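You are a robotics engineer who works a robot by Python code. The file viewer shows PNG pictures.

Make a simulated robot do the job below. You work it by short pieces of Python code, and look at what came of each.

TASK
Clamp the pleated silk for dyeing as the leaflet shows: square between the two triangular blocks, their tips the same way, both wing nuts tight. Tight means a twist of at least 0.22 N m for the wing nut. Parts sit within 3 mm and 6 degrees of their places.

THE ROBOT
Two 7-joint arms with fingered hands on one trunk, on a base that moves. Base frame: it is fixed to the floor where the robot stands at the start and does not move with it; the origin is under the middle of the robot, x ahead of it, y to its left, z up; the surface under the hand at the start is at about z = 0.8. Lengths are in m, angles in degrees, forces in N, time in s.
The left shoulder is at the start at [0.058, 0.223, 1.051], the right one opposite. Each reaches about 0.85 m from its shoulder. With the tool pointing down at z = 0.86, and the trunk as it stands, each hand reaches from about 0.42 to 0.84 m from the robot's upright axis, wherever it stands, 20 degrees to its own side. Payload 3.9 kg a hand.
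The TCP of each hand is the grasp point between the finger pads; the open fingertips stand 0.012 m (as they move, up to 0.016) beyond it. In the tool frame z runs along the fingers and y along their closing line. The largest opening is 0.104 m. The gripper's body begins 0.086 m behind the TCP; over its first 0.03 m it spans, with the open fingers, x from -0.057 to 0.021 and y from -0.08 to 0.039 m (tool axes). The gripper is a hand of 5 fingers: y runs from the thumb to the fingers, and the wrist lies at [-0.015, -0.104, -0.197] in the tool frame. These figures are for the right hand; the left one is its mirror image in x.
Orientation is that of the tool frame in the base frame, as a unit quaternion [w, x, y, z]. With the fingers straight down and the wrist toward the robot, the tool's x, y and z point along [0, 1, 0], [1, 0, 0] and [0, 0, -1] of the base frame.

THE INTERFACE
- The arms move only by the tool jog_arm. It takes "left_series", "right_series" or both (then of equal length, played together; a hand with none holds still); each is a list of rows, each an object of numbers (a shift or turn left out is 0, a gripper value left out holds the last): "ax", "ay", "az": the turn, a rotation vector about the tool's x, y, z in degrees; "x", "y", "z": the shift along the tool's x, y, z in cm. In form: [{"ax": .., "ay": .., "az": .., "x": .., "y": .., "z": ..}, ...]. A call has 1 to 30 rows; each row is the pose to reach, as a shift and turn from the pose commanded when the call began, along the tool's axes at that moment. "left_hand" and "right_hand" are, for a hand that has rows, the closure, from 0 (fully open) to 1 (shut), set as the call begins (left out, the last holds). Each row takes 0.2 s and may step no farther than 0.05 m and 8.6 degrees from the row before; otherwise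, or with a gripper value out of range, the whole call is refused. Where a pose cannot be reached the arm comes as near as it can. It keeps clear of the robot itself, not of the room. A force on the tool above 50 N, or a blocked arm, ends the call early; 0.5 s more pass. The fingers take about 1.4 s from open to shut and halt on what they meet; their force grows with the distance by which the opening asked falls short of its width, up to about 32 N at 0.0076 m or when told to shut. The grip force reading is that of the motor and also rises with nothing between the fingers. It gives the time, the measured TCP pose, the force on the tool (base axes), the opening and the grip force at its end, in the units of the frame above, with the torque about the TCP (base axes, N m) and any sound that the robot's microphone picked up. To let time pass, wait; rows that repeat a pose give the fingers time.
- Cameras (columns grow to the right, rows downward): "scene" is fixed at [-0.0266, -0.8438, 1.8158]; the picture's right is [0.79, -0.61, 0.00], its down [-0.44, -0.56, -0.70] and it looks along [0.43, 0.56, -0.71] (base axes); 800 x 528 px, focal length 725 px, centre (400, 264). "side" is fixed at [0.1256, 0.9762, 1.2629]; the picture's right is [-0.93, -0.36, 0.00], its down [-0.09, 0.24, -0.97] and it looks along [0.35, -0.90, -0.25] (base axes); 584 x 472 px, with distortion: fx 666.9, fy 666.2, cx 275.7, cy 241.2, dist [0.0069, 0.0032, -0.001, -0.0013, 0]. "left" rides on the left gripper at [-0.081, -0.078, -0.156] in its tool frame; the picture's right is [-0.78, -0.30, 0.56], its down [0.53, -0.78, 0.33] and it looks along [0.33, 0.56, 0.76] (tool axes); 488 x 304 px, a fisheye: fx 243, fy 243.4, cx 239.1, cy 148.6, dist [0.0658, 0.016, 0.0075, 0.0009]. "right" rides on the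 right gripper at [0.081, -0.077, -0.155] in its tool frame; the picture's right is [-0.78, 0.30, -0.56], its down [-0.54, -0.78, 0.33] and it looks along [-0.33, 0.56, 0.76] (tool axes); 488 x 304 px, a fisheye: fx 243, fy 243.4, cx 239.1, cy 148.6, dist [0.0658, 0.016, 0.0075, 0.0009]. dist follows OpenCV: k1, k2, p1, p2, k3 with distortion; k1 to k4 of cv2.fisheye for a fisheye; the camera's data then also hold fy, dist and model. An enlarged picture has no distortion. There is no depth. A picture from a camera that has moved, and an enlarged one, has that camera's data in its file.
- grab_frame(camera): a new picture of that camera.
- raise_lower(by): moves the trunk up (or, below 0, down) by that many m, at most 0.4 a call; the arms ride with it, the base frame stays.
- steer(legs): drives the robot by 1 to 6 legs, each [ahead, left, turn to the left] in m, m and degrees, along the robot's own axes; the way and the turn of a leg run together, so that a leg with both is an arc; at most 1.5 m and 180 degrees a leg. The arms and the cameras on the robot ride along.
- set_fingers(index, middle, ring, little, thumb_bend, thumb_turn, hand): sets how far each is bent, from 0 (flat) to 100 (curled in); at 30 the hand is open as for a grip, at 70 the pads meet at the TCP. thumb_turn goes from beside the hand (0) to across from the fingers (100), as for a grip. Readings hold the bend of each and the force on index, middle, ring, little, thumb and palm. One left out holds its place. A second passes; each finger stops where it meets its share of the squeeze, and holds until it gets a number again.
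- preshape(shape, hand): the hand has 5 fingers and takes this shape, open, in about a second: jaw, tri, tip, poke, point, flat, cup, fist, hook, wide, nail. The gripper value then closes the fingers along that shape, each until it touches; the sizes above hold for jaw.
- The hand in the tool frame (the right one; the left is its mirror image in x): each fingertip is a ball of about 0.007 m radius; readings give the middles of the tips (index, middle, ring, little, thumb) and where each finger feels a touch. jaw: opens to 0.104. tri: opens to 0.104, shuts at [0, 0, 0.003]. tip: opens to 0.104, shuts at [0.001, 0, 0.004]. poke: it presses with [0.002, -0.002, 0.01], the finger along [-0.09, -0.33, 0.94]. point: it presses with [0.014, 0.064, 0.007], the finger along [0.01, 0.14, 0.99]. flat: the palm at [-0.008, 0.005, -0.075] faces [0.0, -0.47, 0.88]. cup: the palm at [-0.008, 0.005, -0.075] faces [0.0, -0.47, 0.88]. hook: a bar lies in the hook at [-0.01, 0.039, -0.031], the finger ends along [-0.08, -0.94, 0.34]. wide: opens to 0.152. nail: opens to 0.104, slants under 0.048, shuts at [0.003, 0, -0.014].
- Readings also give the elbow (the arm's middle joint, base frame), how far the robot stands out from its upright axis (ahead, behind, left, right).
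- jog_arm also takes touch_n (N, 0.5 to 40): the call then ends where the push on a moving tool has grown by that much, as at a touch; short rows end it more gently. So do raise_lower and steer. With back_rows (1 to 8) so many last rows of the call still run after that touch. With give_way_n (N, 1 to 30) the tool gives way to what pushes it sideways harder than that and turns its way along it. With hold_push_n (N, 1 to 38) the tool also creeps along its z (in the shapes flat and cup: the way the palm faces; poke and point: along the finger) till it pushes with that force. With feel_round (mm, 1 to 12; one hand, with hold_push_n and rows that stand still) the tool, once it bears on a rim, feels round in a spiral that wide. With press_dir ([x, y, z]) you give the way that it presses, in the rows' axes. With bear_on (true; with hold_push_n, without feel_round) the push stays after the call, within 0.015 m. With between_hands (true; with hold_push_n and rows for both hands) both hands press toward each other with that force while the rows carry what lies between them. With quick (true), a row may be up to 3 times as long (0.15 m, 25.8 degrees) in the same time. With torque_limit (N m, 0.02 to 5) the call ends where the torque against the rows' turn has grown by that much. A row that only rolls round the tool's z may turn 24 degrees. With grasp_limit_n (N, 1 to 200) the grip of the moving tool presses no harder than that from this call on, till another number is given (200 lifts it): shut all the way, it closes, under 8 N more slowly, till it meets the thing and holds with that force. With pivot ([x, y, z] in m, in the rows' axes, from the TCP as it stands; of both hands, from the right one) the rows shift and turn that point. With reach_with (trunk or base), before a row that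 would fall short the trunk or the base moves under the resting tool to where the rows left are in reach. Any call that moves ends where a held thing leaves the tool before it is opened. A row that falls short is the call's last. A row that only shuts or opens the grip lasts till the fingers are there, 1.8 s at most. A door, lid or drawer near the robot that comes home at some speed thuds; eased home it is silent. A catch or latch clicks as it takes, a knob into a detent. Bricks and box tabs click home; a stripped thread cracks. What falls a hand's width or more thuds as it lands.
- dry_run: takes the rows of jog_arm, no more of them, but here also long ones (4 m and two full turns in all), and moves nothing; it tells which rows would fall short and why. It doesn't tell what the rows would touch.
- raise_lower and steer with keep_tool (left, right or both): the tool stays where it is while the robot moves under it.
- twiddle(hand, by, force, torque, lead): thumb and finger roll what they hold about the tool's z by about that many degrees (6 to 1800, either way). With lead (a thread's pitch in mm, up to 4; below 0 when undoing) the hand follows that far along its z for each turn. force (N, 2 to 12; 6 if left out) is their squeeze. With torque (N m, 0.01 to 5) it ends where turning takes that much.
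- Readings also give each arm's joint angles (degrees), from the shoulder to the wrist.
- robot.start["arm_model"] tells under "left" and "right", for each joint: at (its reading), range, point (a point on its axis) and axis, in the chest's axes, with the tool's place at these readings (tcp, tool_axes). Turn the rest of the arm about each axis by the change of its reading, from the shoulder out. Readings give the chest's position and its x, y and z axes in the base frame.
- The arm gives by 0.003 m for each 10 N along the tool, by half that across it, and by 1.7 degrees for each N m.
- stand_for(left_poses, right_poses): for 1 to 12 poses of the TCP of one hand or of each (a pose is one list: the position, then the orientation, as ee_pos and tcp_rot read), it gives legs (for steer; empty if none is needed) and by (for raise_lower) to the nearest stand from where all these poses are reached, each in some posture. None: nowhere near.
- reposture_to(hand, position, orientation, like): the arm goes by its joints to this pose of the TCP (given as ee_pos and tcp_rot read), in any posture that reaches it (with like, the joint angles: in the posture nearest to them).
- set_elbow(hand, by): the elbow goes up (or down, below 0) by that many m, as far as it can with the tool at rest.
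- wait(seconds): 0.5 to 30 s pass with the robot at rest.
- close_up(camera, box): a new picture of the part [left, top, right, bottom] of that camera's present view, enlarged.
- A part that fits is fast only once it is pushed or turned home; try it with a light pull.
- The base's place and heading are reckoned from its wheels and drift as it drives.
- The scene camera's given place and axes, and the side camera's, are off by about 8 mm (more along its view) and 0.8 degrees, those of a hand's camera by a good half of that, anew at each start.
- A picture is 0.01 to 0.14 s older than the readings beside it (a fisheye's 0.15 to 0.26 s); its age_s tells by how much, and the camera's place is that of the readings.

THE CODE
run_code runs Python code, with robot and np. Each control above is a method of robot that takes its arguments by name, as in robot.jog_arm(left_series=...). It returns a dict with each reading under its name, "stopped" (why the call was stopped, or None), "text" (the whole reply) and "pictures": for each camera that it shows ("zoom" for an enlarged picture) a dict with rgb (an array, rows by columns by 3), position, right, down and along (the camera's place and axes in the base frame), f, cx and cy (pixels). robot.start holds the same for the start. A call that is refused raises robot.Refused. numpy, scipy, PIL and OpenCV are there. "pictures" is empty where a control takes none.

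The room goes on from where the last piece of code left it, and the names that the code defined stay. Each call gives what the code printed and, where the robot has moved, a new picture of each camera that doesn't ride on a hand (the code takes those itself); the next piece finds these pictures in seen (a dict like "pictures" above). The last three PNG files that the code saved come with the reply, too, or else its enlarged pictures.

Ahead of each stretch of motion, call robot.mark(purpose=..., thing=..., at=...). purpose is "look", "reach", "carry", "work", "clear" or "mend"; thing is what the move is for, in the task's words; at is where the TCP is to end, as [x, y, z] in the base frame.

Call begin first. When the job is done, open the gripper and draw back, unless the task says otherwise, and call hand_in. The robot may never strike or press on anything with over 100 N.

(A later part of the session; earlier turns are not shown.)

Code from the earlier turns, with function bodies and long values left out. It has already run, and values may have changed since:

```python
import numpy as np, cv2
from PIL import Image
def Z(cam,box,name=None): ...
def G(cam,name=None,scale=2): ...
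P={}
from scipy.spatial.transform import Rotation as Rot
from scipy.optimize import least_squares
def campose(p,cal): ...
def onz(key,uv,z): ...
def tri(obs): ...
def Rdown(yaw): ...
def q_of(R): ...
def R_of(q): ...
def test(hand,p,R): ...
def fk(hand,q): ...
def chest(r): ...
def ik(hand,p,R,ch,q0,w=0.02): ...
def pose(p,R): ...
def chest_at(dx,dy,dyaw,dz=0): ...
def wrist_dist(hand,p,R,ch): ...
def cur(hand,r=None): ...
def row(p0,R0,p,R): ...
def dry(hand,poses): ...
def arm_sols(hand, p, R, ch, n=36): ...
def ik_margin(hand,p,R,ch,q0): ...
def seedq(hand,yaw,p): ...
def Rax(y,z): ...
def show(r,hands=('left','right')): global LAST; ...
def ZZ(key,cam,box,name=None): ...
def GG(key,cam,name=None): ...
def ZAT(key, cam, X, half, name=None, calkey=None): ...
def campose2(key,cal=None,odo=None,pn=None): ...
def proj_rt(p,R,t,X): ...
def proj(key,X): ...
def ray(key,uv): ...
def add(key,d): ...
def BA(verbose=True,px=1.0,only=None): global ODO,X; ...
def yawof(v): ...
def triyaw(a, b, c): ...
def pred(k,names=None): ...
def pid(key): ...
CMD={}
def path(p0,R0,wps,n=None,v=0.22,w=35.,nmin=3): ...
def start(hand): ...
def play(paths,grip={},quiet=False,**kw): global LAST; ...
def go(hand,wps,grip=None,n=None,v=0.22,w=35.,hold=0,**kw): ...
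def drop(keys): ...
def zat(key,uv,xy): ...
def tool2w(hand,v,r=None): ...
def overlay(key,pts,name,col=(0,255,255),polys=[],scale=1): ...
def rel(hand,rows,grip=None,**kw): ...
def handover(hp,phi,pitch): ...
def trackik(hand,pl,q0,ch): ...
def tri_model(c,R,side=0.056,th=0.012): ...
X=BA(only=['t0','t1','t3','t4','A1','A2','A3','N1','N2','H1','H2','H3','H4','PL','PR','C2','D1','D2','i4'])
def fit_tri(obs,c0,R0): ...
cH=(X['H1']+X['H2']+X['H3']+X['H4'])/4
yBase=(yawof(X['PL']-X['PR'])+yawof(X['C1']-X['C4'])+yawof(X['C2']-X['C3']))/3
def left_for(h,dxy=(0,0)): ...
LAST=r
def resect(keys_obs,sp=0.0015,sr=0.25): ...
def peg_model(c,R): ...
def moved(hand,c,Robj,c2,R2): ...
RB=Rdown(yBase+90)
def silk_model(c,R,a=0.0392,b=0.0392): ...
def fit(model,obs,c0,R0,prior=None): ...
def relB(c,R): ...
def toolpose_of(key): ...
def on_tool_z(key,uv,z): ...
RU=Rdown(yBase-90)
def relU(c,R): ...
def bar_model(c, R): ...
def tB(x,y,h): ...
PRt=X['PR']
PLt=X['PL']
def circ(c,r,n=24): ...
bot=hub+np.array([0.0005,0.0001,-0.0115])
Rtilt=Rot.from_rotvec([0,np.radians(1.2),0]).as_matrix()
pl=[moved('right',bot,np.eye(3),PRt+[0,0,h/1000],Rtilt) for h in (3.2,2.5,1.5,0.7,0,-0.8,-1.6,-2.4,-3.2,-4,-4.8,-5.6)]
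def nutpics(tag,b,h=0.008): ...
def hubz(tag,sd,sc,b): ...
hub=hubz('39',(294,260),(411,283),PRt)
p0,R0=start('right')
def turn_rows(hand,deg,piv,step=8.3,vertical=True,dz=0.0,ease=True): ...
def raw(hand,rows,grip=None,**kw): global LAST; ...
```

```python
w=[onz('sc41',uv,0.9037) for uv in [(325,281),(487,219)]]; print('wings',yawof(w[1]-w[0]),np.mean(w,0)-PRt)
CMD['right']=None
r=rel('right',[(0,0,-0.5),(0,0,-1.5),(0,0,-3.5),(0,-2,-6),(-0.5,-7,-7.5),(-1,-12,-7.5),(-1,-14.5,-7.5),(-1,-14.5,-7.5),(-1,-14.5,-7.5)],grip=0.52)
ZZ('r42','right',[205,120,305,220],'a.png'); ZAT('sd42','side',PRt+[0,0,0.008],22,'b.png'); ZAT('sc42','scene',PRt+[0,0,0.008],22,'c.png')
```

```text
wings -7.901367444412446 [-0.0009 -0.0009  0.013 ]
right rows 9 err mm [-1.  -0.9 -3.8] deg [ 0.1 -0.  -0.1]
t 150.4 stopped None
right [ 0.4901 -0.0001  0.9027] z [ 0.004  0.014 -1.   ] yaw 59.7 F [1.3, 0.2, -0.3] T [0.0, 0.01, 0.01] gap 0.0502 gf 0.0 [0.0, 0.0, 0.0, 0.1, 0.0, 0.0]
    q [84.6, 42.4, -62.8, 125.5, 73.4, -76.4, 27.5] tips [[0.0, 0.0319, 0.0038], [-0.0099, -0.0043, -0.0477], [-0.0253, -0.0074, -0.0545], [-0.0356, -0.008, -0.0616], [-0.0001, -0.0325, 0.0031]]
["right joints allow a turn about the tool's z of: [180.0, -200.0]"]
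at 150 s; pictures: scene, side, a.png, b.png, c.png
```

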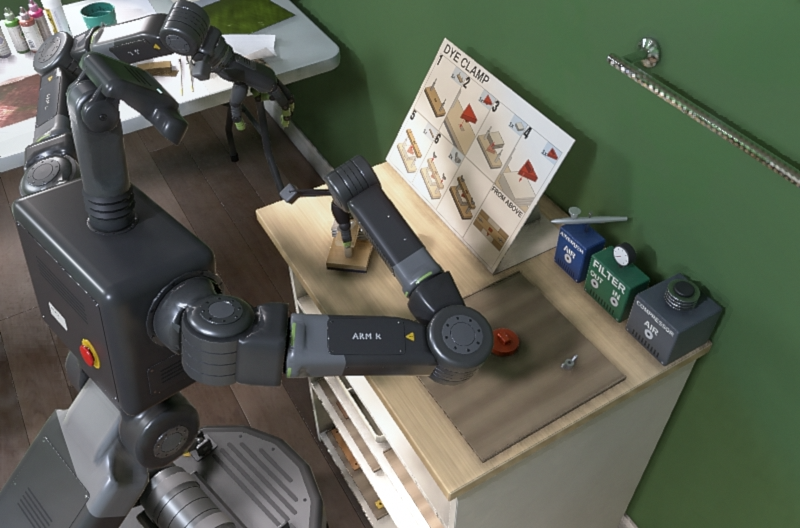

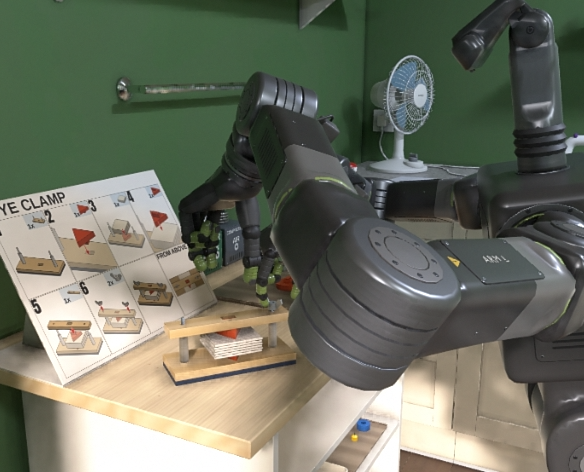

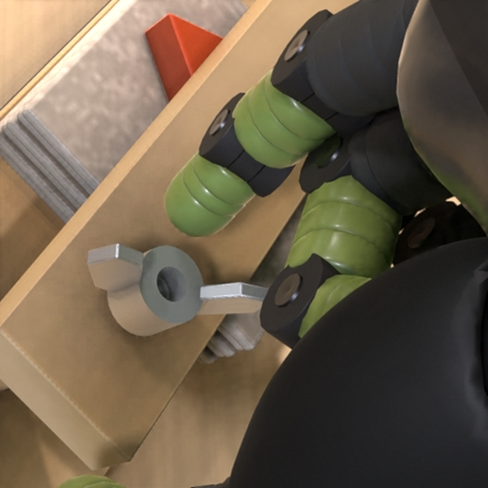

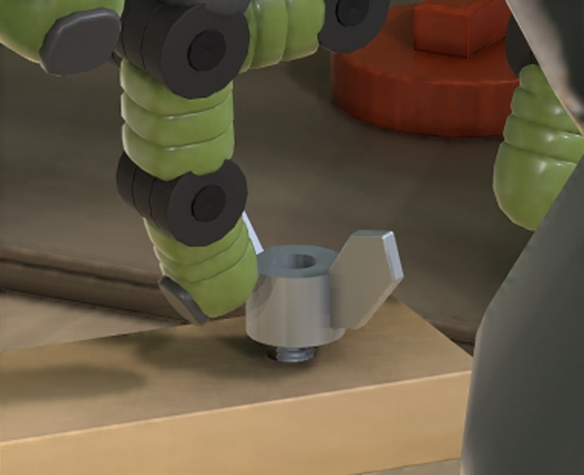

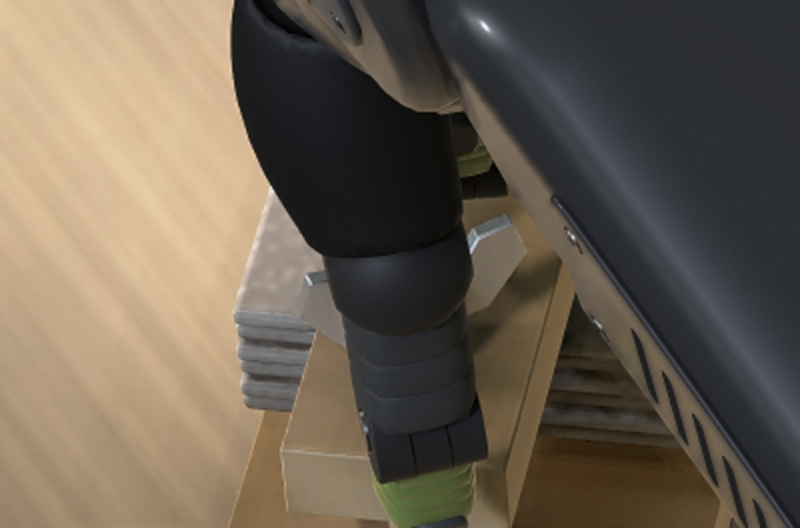

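```python
def fix_hand_cam(key,pts):
    resect({key:pts},sp=0.003,sr=0.2)
hub=zat('sd42',(293,262),PRt); print((hub-PRt)*1000)
X['hubR']=np.r_[PRt[:2],hub[2]]
fix_hand_cam('r42',{'hubR':(170,284)})
ti=tri({'r42':(197,206),'sd42':(215,277)}); print('index rel hub top',(ti-X['hubR'])*1000,proj('r42',ti),proj('sd42',ti))
p,R=cur('right'); print('index in tool',R.T@(ti-p)*1000,'hub in tool',R.T@(X['hubR']-p)*1000)
print(on_tool_z('r42',(197,206),0.0045),on_tool_z('r42',(170,284),0.0065))
```

```text
[0.3617 0.1396 4.6446]
resect [-0.5 -0.4 -0.5] [-0.  0. -0.] res [-0.  0.]
index rel hub top [ 7.3872 14.982   1.8878] [[195.5833 206.3169]] [[213.5958 275.7408]]
index in tool [ 2.0038 32.4089  5.8746] hub in tool [ 0.8256 15.7219  7.5326]
[-1.0991 31.8453  4.5   ] [-2.2128 15.2542  6.5   ]
at 150 s; pictures: none, as the robot has not moved
```

```python
SP={'c':start('right')[0]-(ti-X['hubR'])*[1,1,0],'R':start('right')[1],'th':63.8}
def spin(deg,step=30.,dz=0.0,rad=0.017,**kw):
    N=int(np.ceil(deg/step)); pl=[]
    for i in range(1,N+1):
        th=np.radians(SP['th']-deg*i/N); pl.append((SP['c']+[rad*np.cos(th),rad*np.sin(th),-dz*i/N],SP['R']))
    r=play({'right':pl},**kw)
    if r['stopped'] is None: SP['th']-=deg; SP['c']=SP['c']-[0,0,dz]; CMD['right']=pl[-1]
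    return r
r=spin(404,dz=0.0003)
ZZ('r43','right',[185,120,305,240],'a.png'); ZAT('sd43','side',PRt+[0,0,0.008],22,'b.png'); ZAT('sc43','scene',PRt+[0,0,0.008],22,'c.png')
```

```text
right rows 14 err mm [1.7 1.2 1.8] deg [-0.3 -0.3  0.1]
t 153.7 stopped None
right [ 0.5004 -0.0081  0.9042] z [ 0.008  0.008 -1.   ] yaw 59.9 F [0.4, 1.4, 0.9] T [-0.01, -0.03, 0.01] gap 0.0546 gf 0.0 [1.4, 0.0, 0.1, 0.1, 0.0, 0.1]
    q [84.0, 43.6, -61.6, 124.1, 74.5, -76.4, 24.4] tips [[-0.0009, 0.0372, 0.0025], [-0.0099, -0.0043, -0.0477], [-0.0253, -0.0074, -0.0545], [-0.0356, -0.008, -0.0616], [-0.0001, -0.0325, 0.0031]]
["right joints allow a turn about the tool's z of: [180.0, -190.0]"]
at 154 s; pictures: scene, side, a.png, b.png, c.png
```

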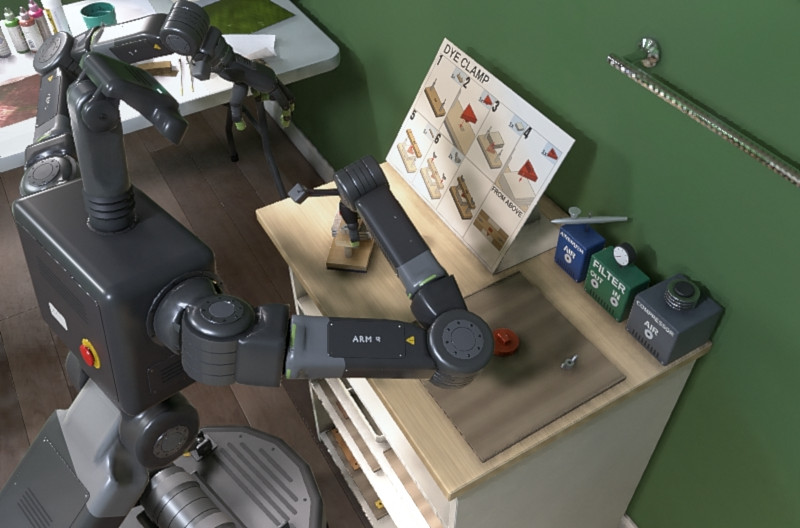

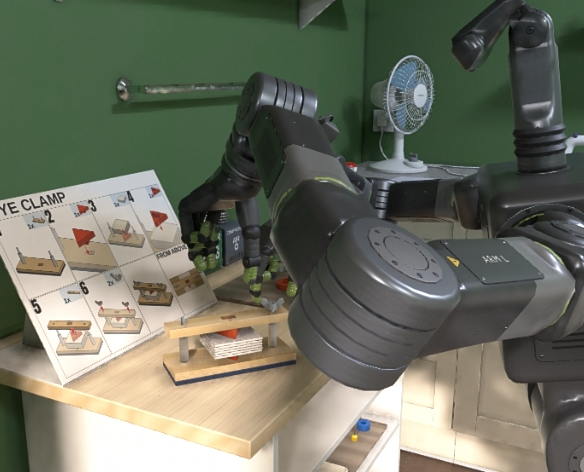

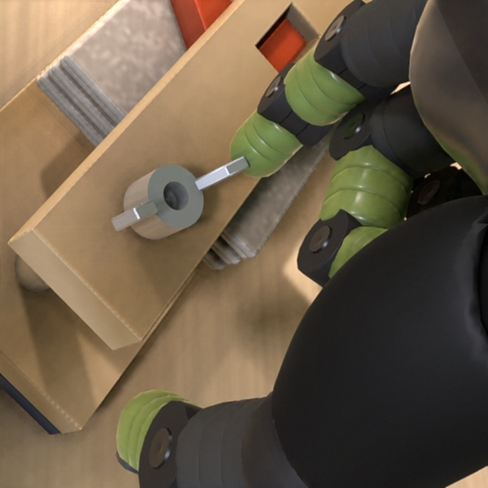

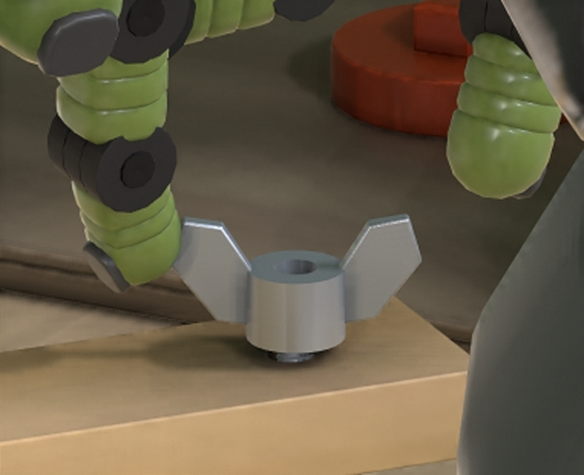

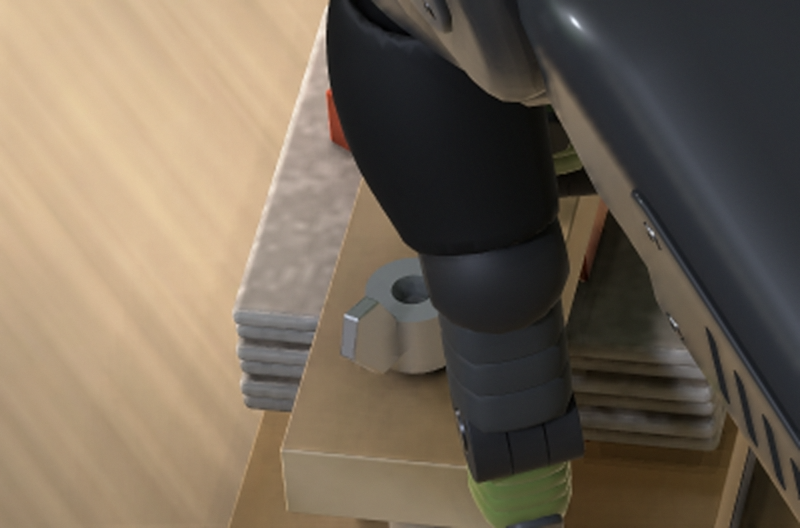

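```python
def spin_pts(phis,z0,z1,rad=0.0148,cy=0.0045,cx=0.0008):
    ty=SP['R'][:,1]*[1,1,0]; tx=SP['R'][:,0]*[1,1,0]; out=[]
    for i,ph in enumerate(phis):
        a=np.radians(ph); th=a+np.arcsin(0.0077/rad); n=np.array([np.sin(a),-np.cos(a),0])
        d=rad*np.array([np.cos(th),np.sin(th),0])+cy*ty*(ty@n)+cx*tx*(tx@n)
        out.append((SP['c']*[1,1,0]+d+[0,0,z0+(z1-z0)*(i+1)/len(phis)],SP['R']))
    return out
SP['c']=SP['c']+np.array([-0.001,-0.0005,-0.0018]); SP['phi']=27.
def spin2(deg,step=30.,lead=[],**kw):
    N=int(np.ceil(deg/step)); phis=SP['phi']-deg*np.arange(1,N+1)/N; z0=SP['c'][2]; z1=z0-0.001*deg/360
    pl=lead+spin_pts(phis,z0,z1)
    r=play({'right':pl},**kw)
    if r['stopped'] is None: SP['phi']-=deg; SP['c'][2]=z1; CMD['right']=pl[-1]
    return r
z0=SP['c'][2]
lead=spin_pts([30],z0,z0,rad=0.016,cy=0,cx=0)+spin_pts([32],z0,z0,rad=0.0148,cy=0,cx=0)
r=spin2(450,lead=lead)
def spinpics(tag,b):
    ZZ('r'+tag,'right',[175,110,315,250],'a.png'); ZAT('sd'+tag,'side',b+[0,0,0.008],22,'b.png'); ZAT('sc'+tag,'scene',b+[0,0,0.008],22,'c.png')
spinpics('44',PRt)
```

```text
right rows 17 err mm [-1.2  1.8  0.5] deg [-0.3 -0.3  0.2]
t 157.7 stopped None
right [ 0.4908 -0.0246  0.8998] z [ 0.008  0.008 -1.   ] yaw 60.0 F [1.8, 3.2, -0.5] T [0.0, 0.0, -0.01] gap 0.0554 gf 0.0 [2.9, 0.0, 0.1, 0.1, 0.0, 0.0]
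    q [83.1, 47.4, -61.2, 127.1, 75.5, -75.3, 23.9] tips [[-0.0012, 0.0366, 0.0042], [-0.0099, -0.0043, -0.0477], [-0.0253, -0.0074, -0.0545], [-0.0356, -0.008, -0.0616], [-0.0001, -0.0325, 0.0031]]
["right joints allow a turn about the tool's z of: [170.0, -200.0]"]
at 159 s; pictures: scene, side, a.png, b.png, c.png
```

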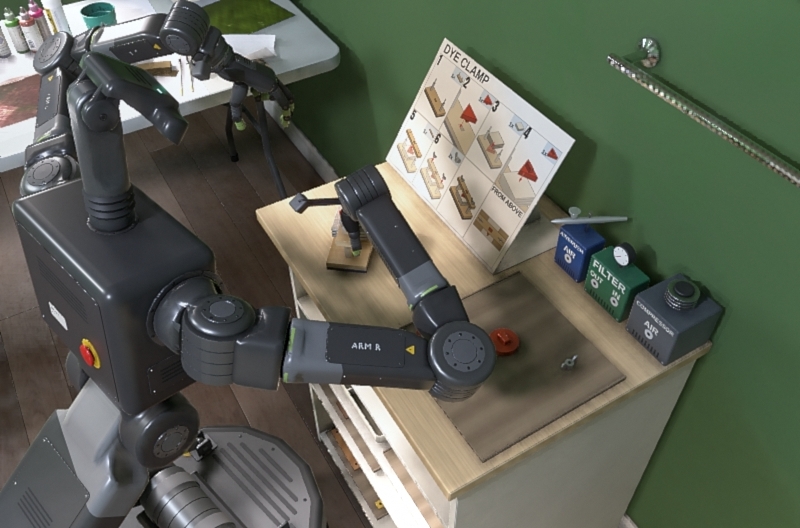

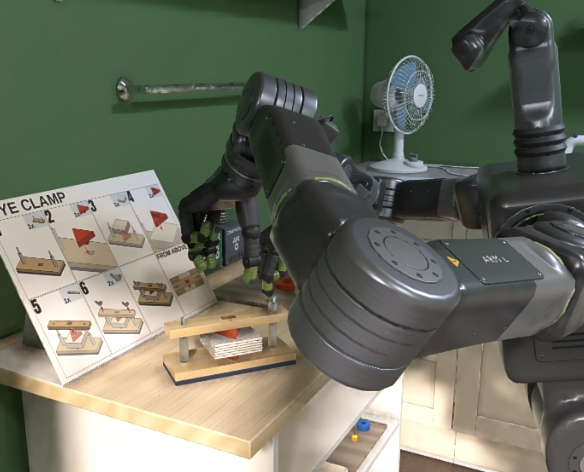

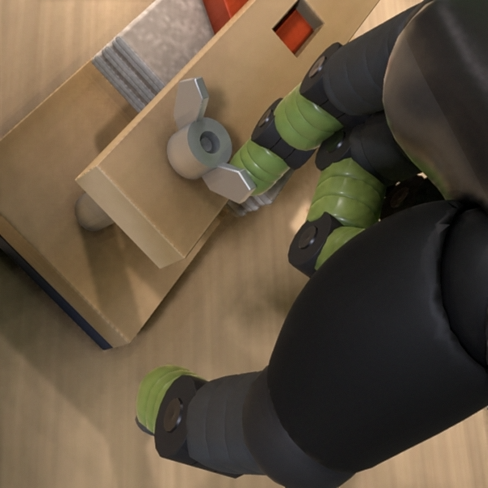

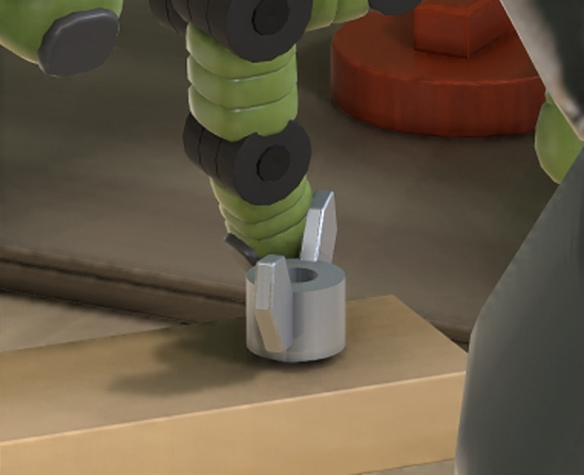

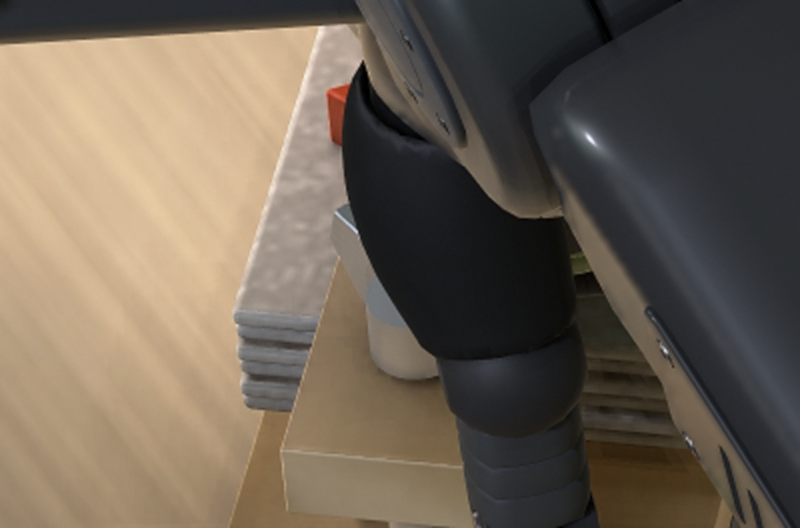

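```python
print((zat('sd44',(296,275),PRt)-PRt)*1000)
r=spin2(420)
spinpics('45',PRt); 
```

```text
[-0.0578 -0.0223  2.562 ]
right rows 14 err mm [-0.7  0.6  1.3] deg [-0.5 -0.4  0.1]
t 161.8 stopped None
right [ 0.48   -0.0292  0.8995] z [ 0.01   0.006 -1.   ] yaw 59.9 F [0.2, 0.1, 0.3] T [0.0, 0.01, -0.01] gap 0.0503 gf 0.1 [0.0, 0.0, 0.0, 0.0, 0.0, 0.1]
    q [82.3, 48.2, -60.5, 129.4, 75.2, -75.9, 25.4] tips [[-0.0005, 0.0323, 0.0045], [-0.0099, -0.0043, -0.0477], [-0.0253, -0.0074, -0.0545], [-0.0356, -0.008, -0.0616], [-0.0001, -0.0325, 0.0031]]
["right joints allow a turn about the tool's z of: [170.0, -200.0]"]
at 162 s; pictures: scene, side, a.png, b.png, c.png
```

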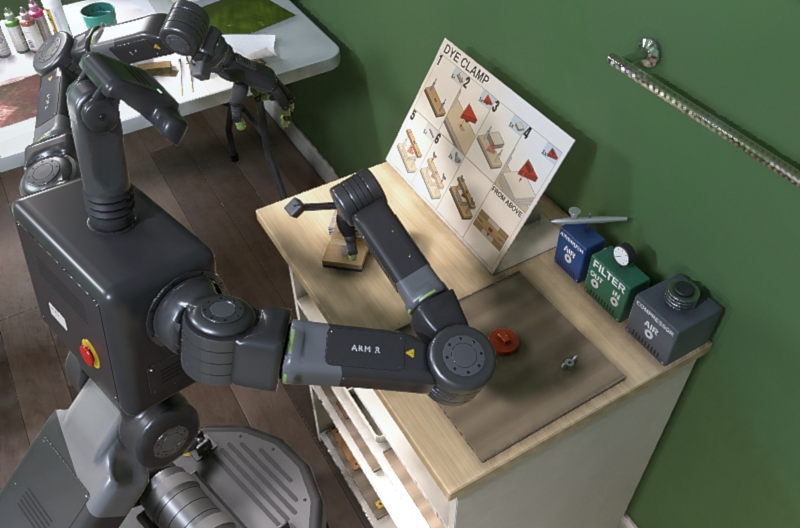

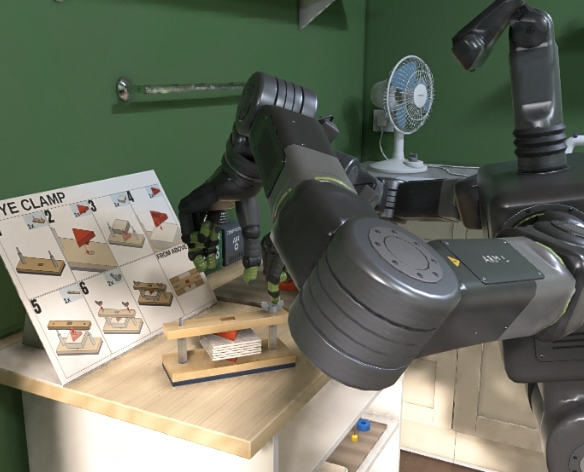

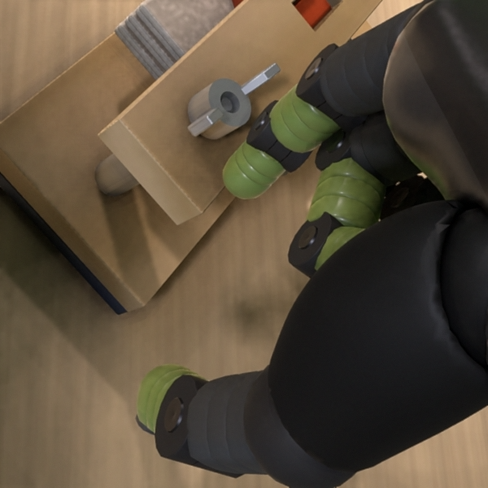

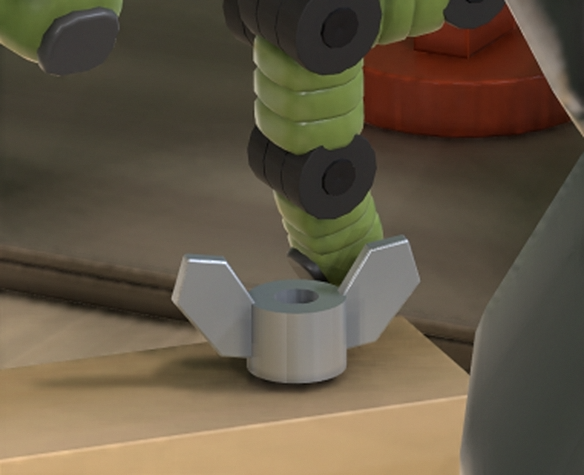

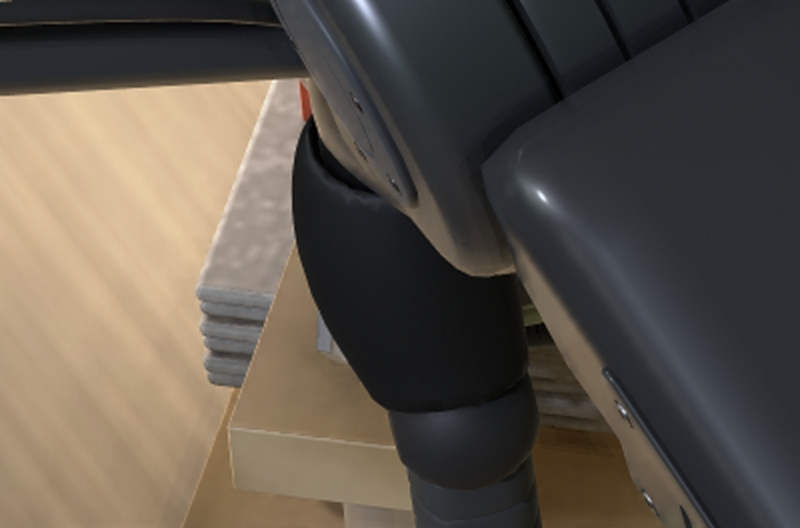

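```python
ZAT('sd46','side',cH+[0,0,0.04],72,'a.png'); ZZ('l46','left',[265,35,425,150],'b.png'); ZAT('sc46','scene',cH+[0,0,0.02],55,'c.png')
for k in ['sd46','l46','sc46']: pred(k,['C1','C2','C3','C4','C3b','C4b','PL','PR'])
```

```text
sd46 {'C1': [74.0, 317.0], 'C2': [116.0, 383.0], 'C3': [513.0, 312.0], 'C4': [450.0, 255.0], 'C3b': [513.0, 349.0], 'C4b': [449.0, 289.0], 'PL': [140.0, 198.0], 'PR': [435.0, 155.0]}
l46 {'C1': [50.0, 286.0], 'C2': [57.0, 377.0], 'C3': [395.0, 288.0], 'C4': [355.0, 178.0], 'C3b': [393.0, 305.0], 'C4b': [354.0, 197.0], 'PL': [43.0, 271.0], 'PR': [315.0, 170.0]}
sc46 {'C1': [535.0, 157.0], 'C2': [358.0, 141.0], 'C3': [261.0, 459.0], 'C4': [454.0, 479.0], 'C3b': [265.0, 491.0], 'C4b': [456.0, 510.0], 'PL': [427.0, 57.0], 'PR': [357.0, 295.0]}
at 162 s; pictures: a.png, b.png, c.png
```

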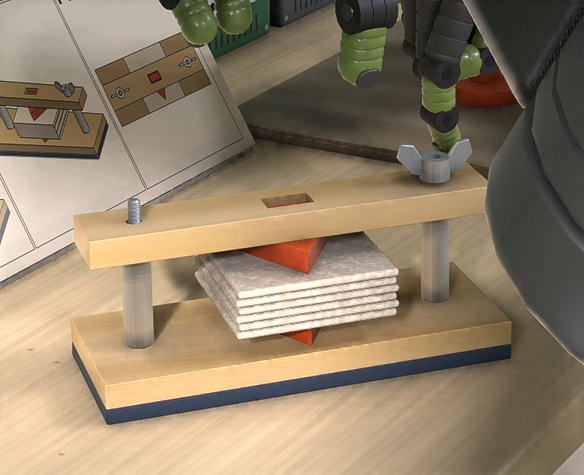

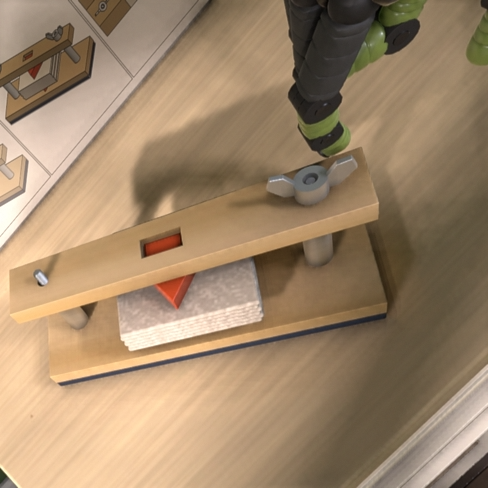

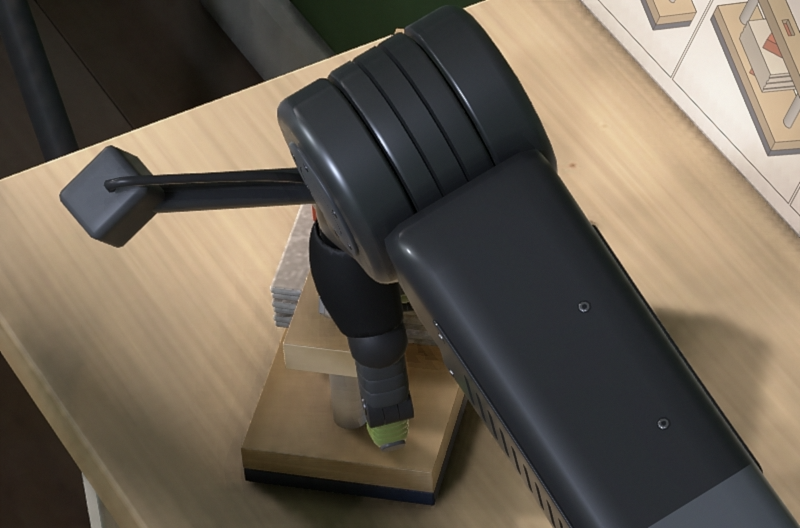

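```python
BN=['C1','C2','C3','C4','C3b','C4b','PL','PR']
LOC={n:RB.T@(X[n]-cH) for n in BN}; print({n:(v*1000).round(1).tolist() for n,v in LOC.items()})
cH0,yBase0=cH.copy(),yBase
def fit_base(obs):
    global cH,yBase,RB,RU,PRt,PLt
    def f(v):
        R=Rdown(yBase+90+v[2]); c=cH+[v[0],v[1],0]
        return np.concatenate([proj(k,c+R@LOC[n])[0]-uv for k,d in obs.items() for n,uv in d.items()])
    s=least_squares(f,np.zeros(3),x_scale=[.001,.001,1]); print('res',s.fun.round(1))
    cH=cH+[s.x[0],s.x[1],0]; yBase=yBase+s.x[2]; RB=Rdown(yBase+90); RU=Rdown(yBase-90)
    PRt=cH+RB@LOC['PR']; PLt=cH+RB@LOC['PL']
    for n in BN: X['n'+n]=cH+RB@LOC[n]
    print('base',cH,yBase,'moved',(cH-cH0)*1000,yBase-yBase0,'PR',PRt,'PL',PLt)
fit_base({'sd46':{'C1':(71,319),'C2':(105,386),'C3':(511,322),'C3b':(511,357),'PL':(134,200)},'sc46':{'C3':(242,449),'C4':(433,474),'C3b':(245,481),'C4b':(435,505)}})
print((zat('sd45',(296,296),PRt)-PRt)*1000)
V=bar_model(tB(-0.5,-0.8,62.1),RB); Ms=silk_model(tB(1.6,-0.2,35),RB); Vt=tri_model(cH+RU@[-0.0002,0.0012,0]+[0,0,0.0482],RU,th=0.0117)
overlay('sd46',[PLt,PRt],'a.png',polys=[V[6:10],Ms,Vt[3:]],scale=2)
ZAT('sd46n','side',PRt+[0,0,-0.01],22,'b.png'); ZAT('sd46m','side',PLt+[0,0,-0.015],22,'c.png')
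```

```text
{'C1': [-100.0, -40.3, 0.2], 'C2': [-100.1, 39.6, 0.2], 'C3': [100.6, 39.3, 0.2], 'C4': [100.6, -40.2, 0.2], 'C3b': [100.2, 39.6, 19.5], 'C4b': [100.0, -40.3, 19.2], 'PL': [-75.1, -0.1, -72.2], 'PR': [75.1, 0.1, -72.4]}
res [-0.2 -0.8  0.5 -0.2  0.9 -1.3  0.   0.5  0.1  0.3  0.1 -0.5 -0.7 -0.7  0.7 -0.5  0.  -0.2]
base [0.5505 0.0718 0.8184] 41.5145860388709 moved [-1.0182  5.8687  0.    ] -2.368957120838104 PR [0.4942 0.0221 0.8907] PL [0.6068 0.1215 0.8906]
[-0.0716 -0.0276  2.3487]
at 162 s; pictures: a.png, b.png, c.png
```

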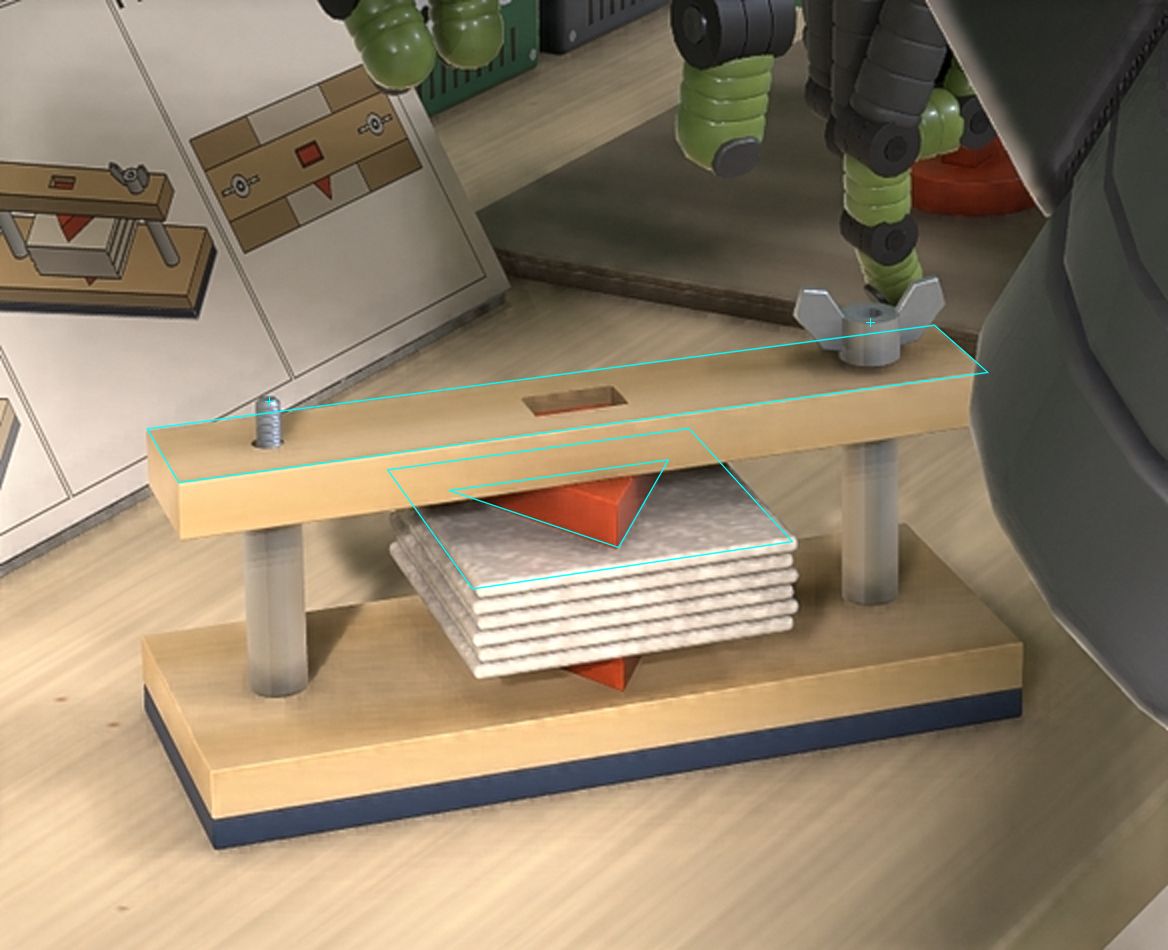

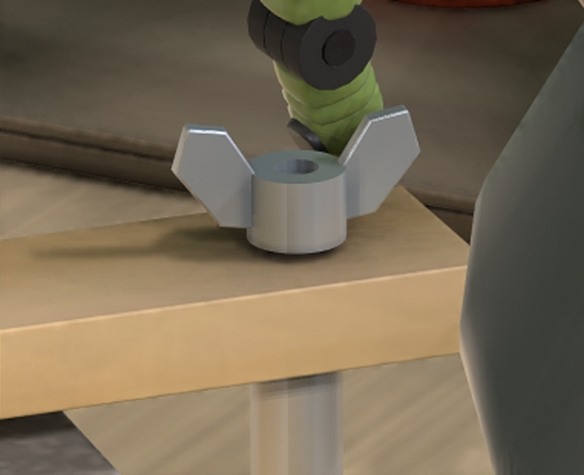

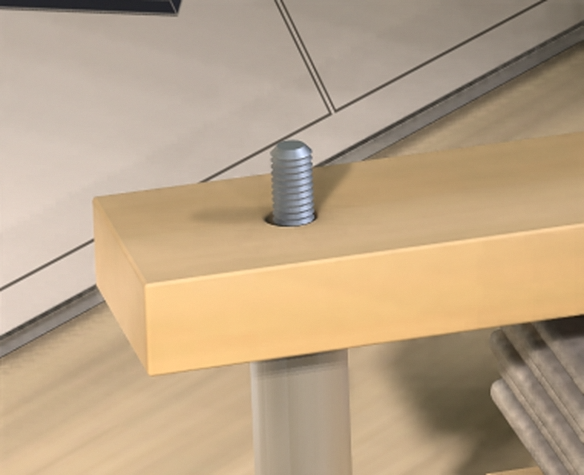

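```python
ZAT('sd47','side',PRt+[0,0,-0.003],12)
k='sd47'
hb=PRt+[0,0,0.00235]
V=bar_model(tB(-0.5,-0.8,62.1),RB)
overlay(k,[],'a.png',polys=[circ(hb,0.00725,36),circ(hb-[0,0,0.0115],0.00725,36),V[6:10]],scale=2)
Image.fromarray(np.clip((P[k]['rgb']/255.)**0.6*255,0,255).astype(np.uint8)).resize((1168,950),Image.LANCZOS).save('b.png')
ZAT('l47','left',PRt+[0,0,-0.003],22,'c.png')
```

```text
at 162 s; pictures: a.png, b.png, c.png
```

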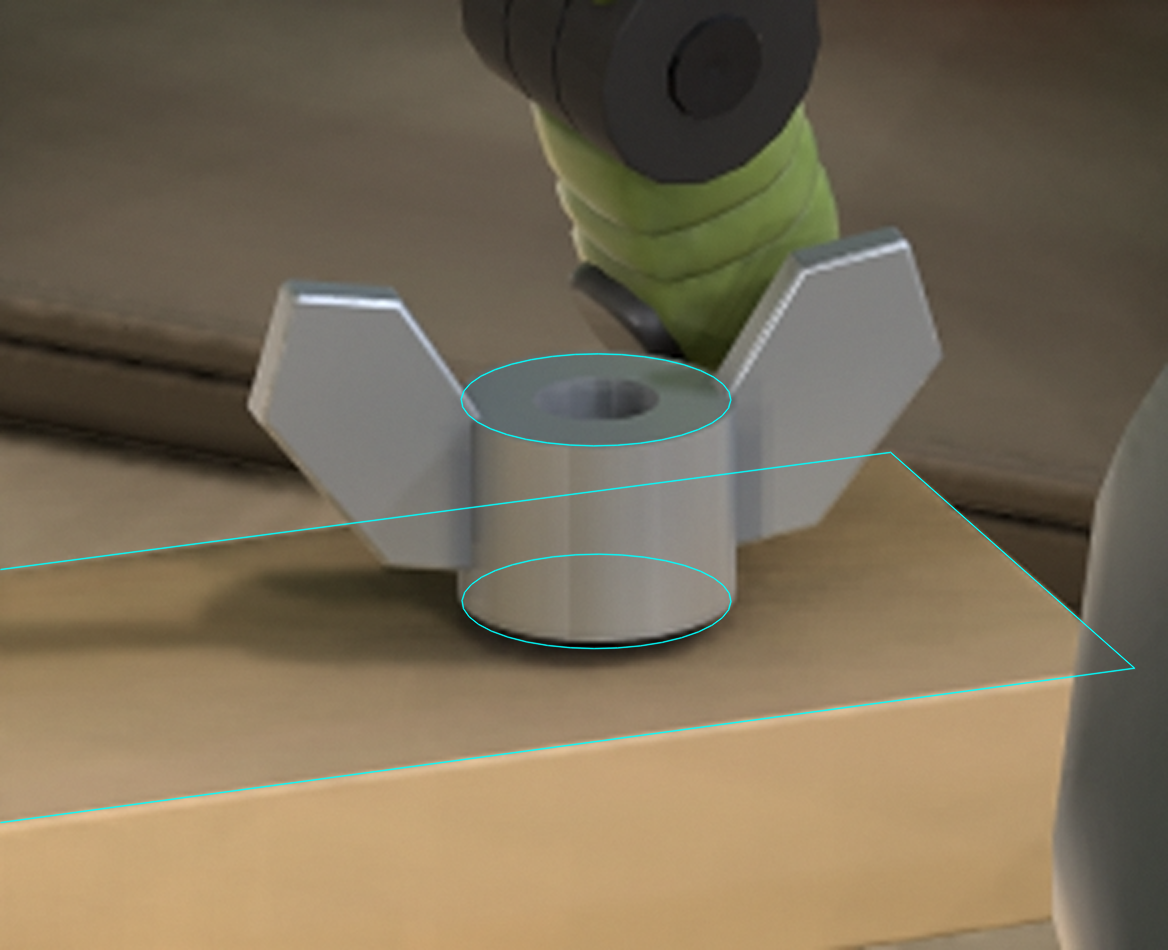

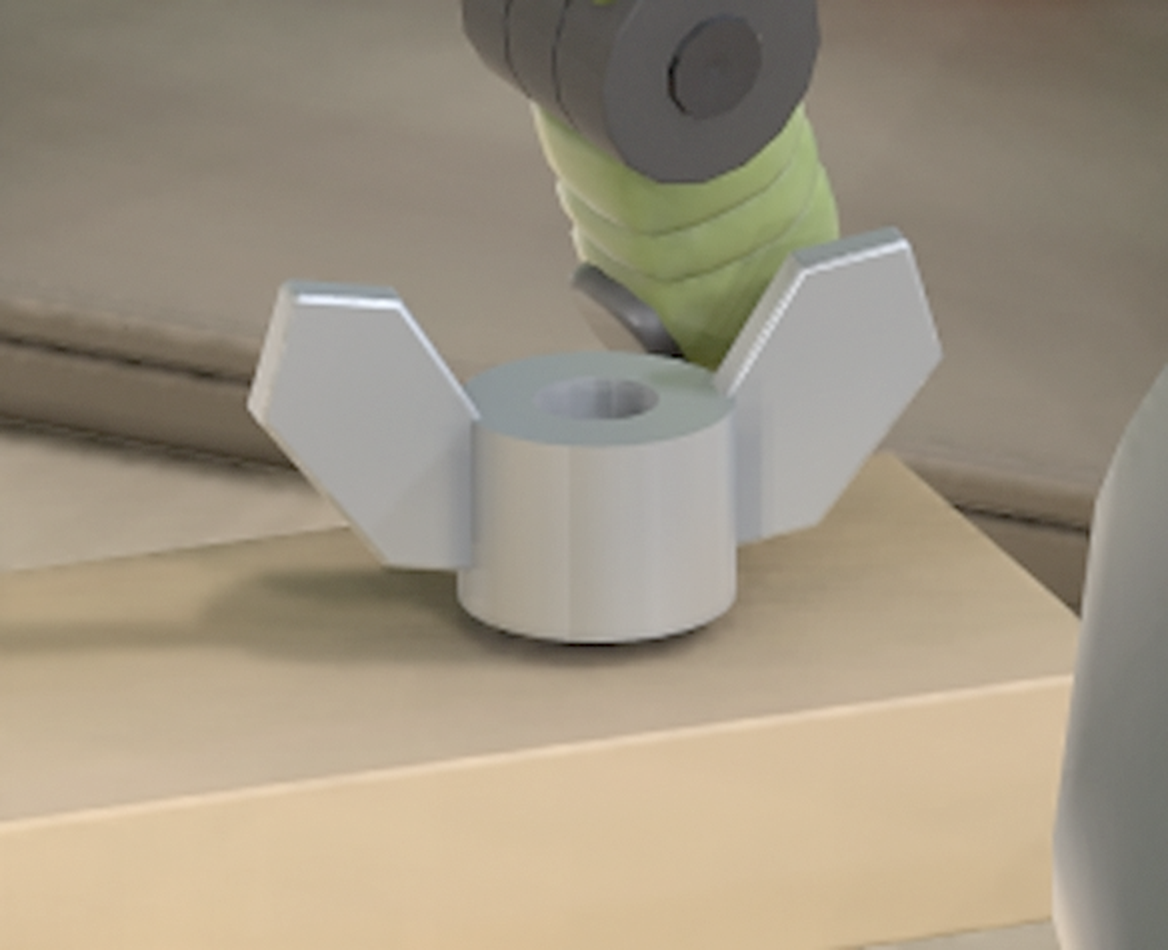

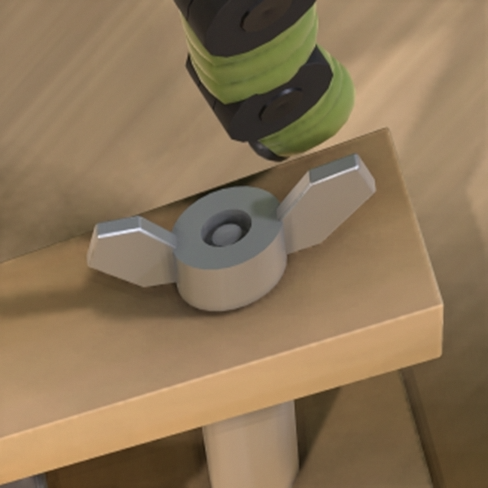

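```python
print('sleeve top',zat('sd30R',(295,372),X['PR'])[2]-cH[2],zat('sd30L',(301,380),X['PL'])[2]-cH[2])
def wing_dir(key,uvA,uvB,H):
    a=onz(key,uvA,H+0.0088); b=onz(key,uvB,H+0.0088); return yawof(a-b)%180
HR=PRt[2]+0.00235
print('wing',wing_dir('l47',(122,225),(335,169),HR),wing_dir('r45',(268,75),(203,124),HR))
robot.mark(purpose='work',thing='wing nut',at=[float(PRt[0]),float(PRt[1]),0.897])
OFF=np.array([0.0008,-0.0015,0])
p0,R0=cur('right'); CMD['right']=None
tg=np.r_[PRt[:2],HR+0.0052]+OFF
r=go('right',[(p0+[0,0,0.016],Rdown(62)),(tg+[0,0,0.017],Rdown(76)),(tg,Rdown(78))],n=10,hold=1)
spinpics('48',PRt); print((cur('right')[0]-tg)*1000)
```

```text
sleeve top 0.04796341221220446 0.047549263165852174
wing 34.91403234499771 34.620889581662595
right rows 11 err mm [-0.8  1.8  0.7] deg [ 0.   0.3 -0.2]
t 164.2 stopped None
right [0.4942 0.0224 0.899 ] z [-0.006  0.001 -1.   ] yaw 77.8 F [0.8, -0.5, 0.0] T [-0.02, 0.01, 0.03] gap 0.05 gf 0.1 [0.1, 0.0, 0.0, 0.1, 0.1, 0.0]
    q [83.6, 38.1, -62.3, 116.3, 83.9, -74.2, 4.3] tips [[-0.0005, 0.0323, 0.0045], [-0.0099, -0.0043, -0.0477], [-0.0253, -0.0074, -0.0545], [-0.0356, -0.008, -0.0616], [-0.0001, -0.0325, 0.0031]]
["right joints allow a turn about the tool's z of: [190.0, -180.0]"]
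[-0.819   1.7507  0.711 ]
at 164 s; pictures: scene, side, a.png, b.png, c.png
```

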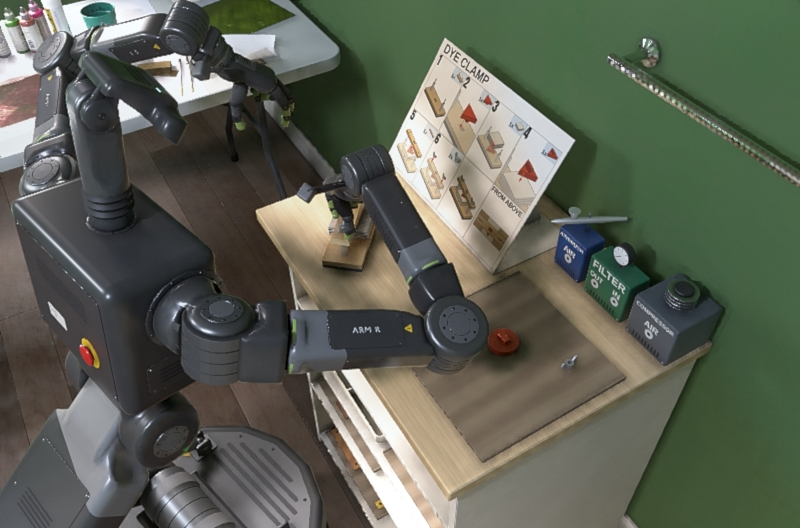

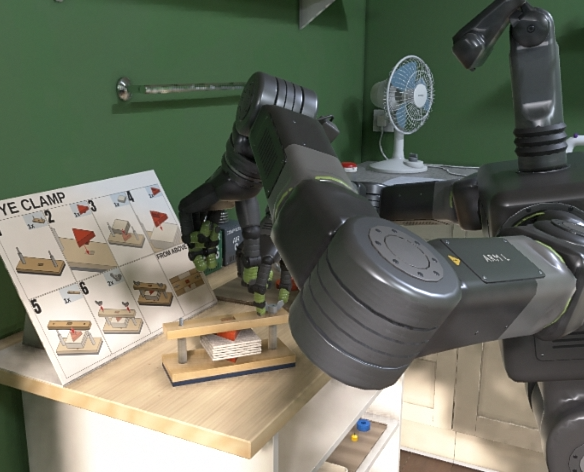

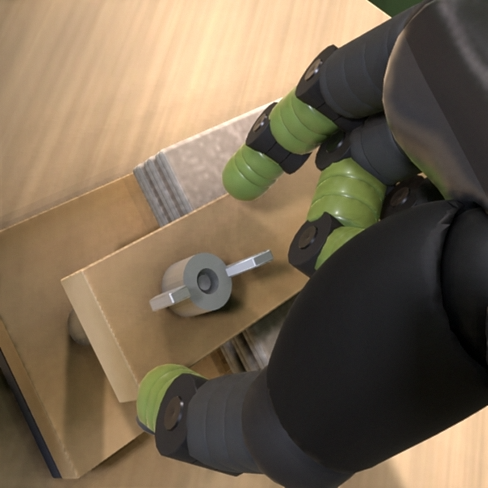

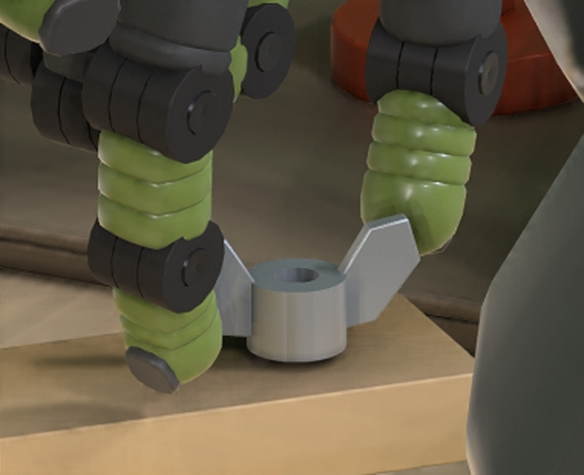

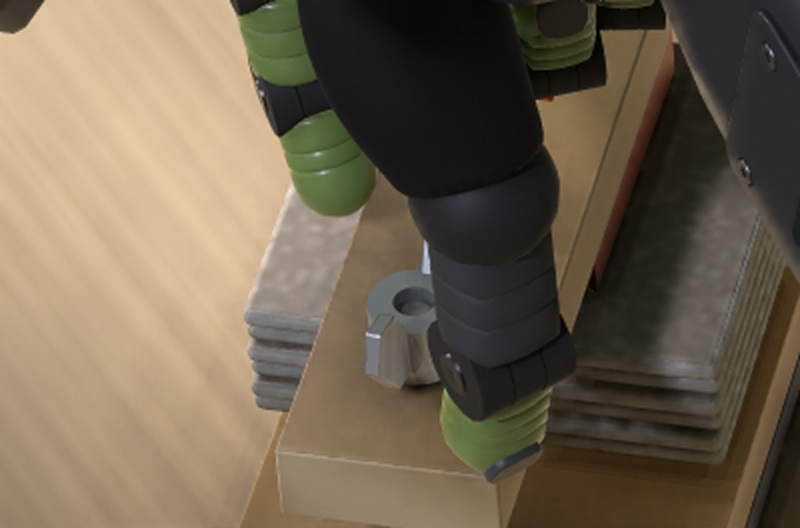

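```python
hubR=np.r_[PRt[:2],HR]
ti=tri({'sd48':(179,347),'sc48':(333,177)}); tt=tri({'sd48':(412,207),'sc48':(494,431)}); p,R=cur('right')
print('index',R.T@(ti-hubR)*1000,'thumb',R.T@(tt-hubR)*1000,proj('sd48',ti),proj('sd48',tt))
print('hub in tool by hand camera',on_tool_z('r48',(208,281),0.0048))
```

```text
index [ 0.801  32.9549  0.7592] thumb [ -0.0169 -33.6478  -0.4773] [[176.9067 345.4254]] [[414.9918 209.1679]]
hub in tool by hand camera [-1.1117 -0.5364  4.8   ]
at 164 s; pictures: none, as the robot has not moved
```

```python
def yaw_now(hand='right'):
    R=cur(hand)[1]; return np.degrees(np.arctan2(R[1,1],R[0,1]))
def roll_rows(deg,step,shift=(0,0,0),dz=0.0,lead=1,ease=True):
    """shift (mm, tool axes) first, then roll about tool z"""
    N=int(np.ceil(abs(deg)/step)); s=np.array(shift,float)/10
    if ease and N>=4:
        w=np.ones(N+1); w[0]=w[-1]=0.5; u=np.cumsum(w)/w.sum()
    else: u=np.arange(1,N+1)/N
    rows=[dict(x=float(s[0]),y=float(s[1]),z=float(s[2]))]*lead
    return rows+[dict(x=float(s[0]),y=float(s[1]),z=float(s[2]+dz/10*k),az=float(deg*k)) for k in u]
r=raw('right',roll_rows(114,12,shift=(0,0,1.2),dz=0.3,lead=3),grip=1.0,grasp_limit_n=10,torque_limit=0.2)
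spinpics('49',PRt)
```

```text
t 167.5 stopped None
right [0.4947 0.0195 0.8961] z [ 0.  0. -1.] yaw -35.8 F [0.3, -1.9, 0.3] T [-0.05, -0.03, 0.02] gap 0.0068 gf 4.5 [6.9, 0.0, 0.0, 0.1, 5.9, 0.1]
    q [111.6, 13.9, -93.3, 113.5, 76.8, -114.0, 138.3] tips [[0.0015, 0.0116, 0.0055], [-0.0089, -0.0021, -0.0577], [-0.0245, -0.0063, -0.0648], [-0.0362, -0.0062, -0.0696], [-0.001, -0.0134, 0.0037]]
["right joints allow a turn about the tool's z of: [80.0, -290.0]"]
at 168 s; pictures: scene, side, a.png, b.png, c.png
```

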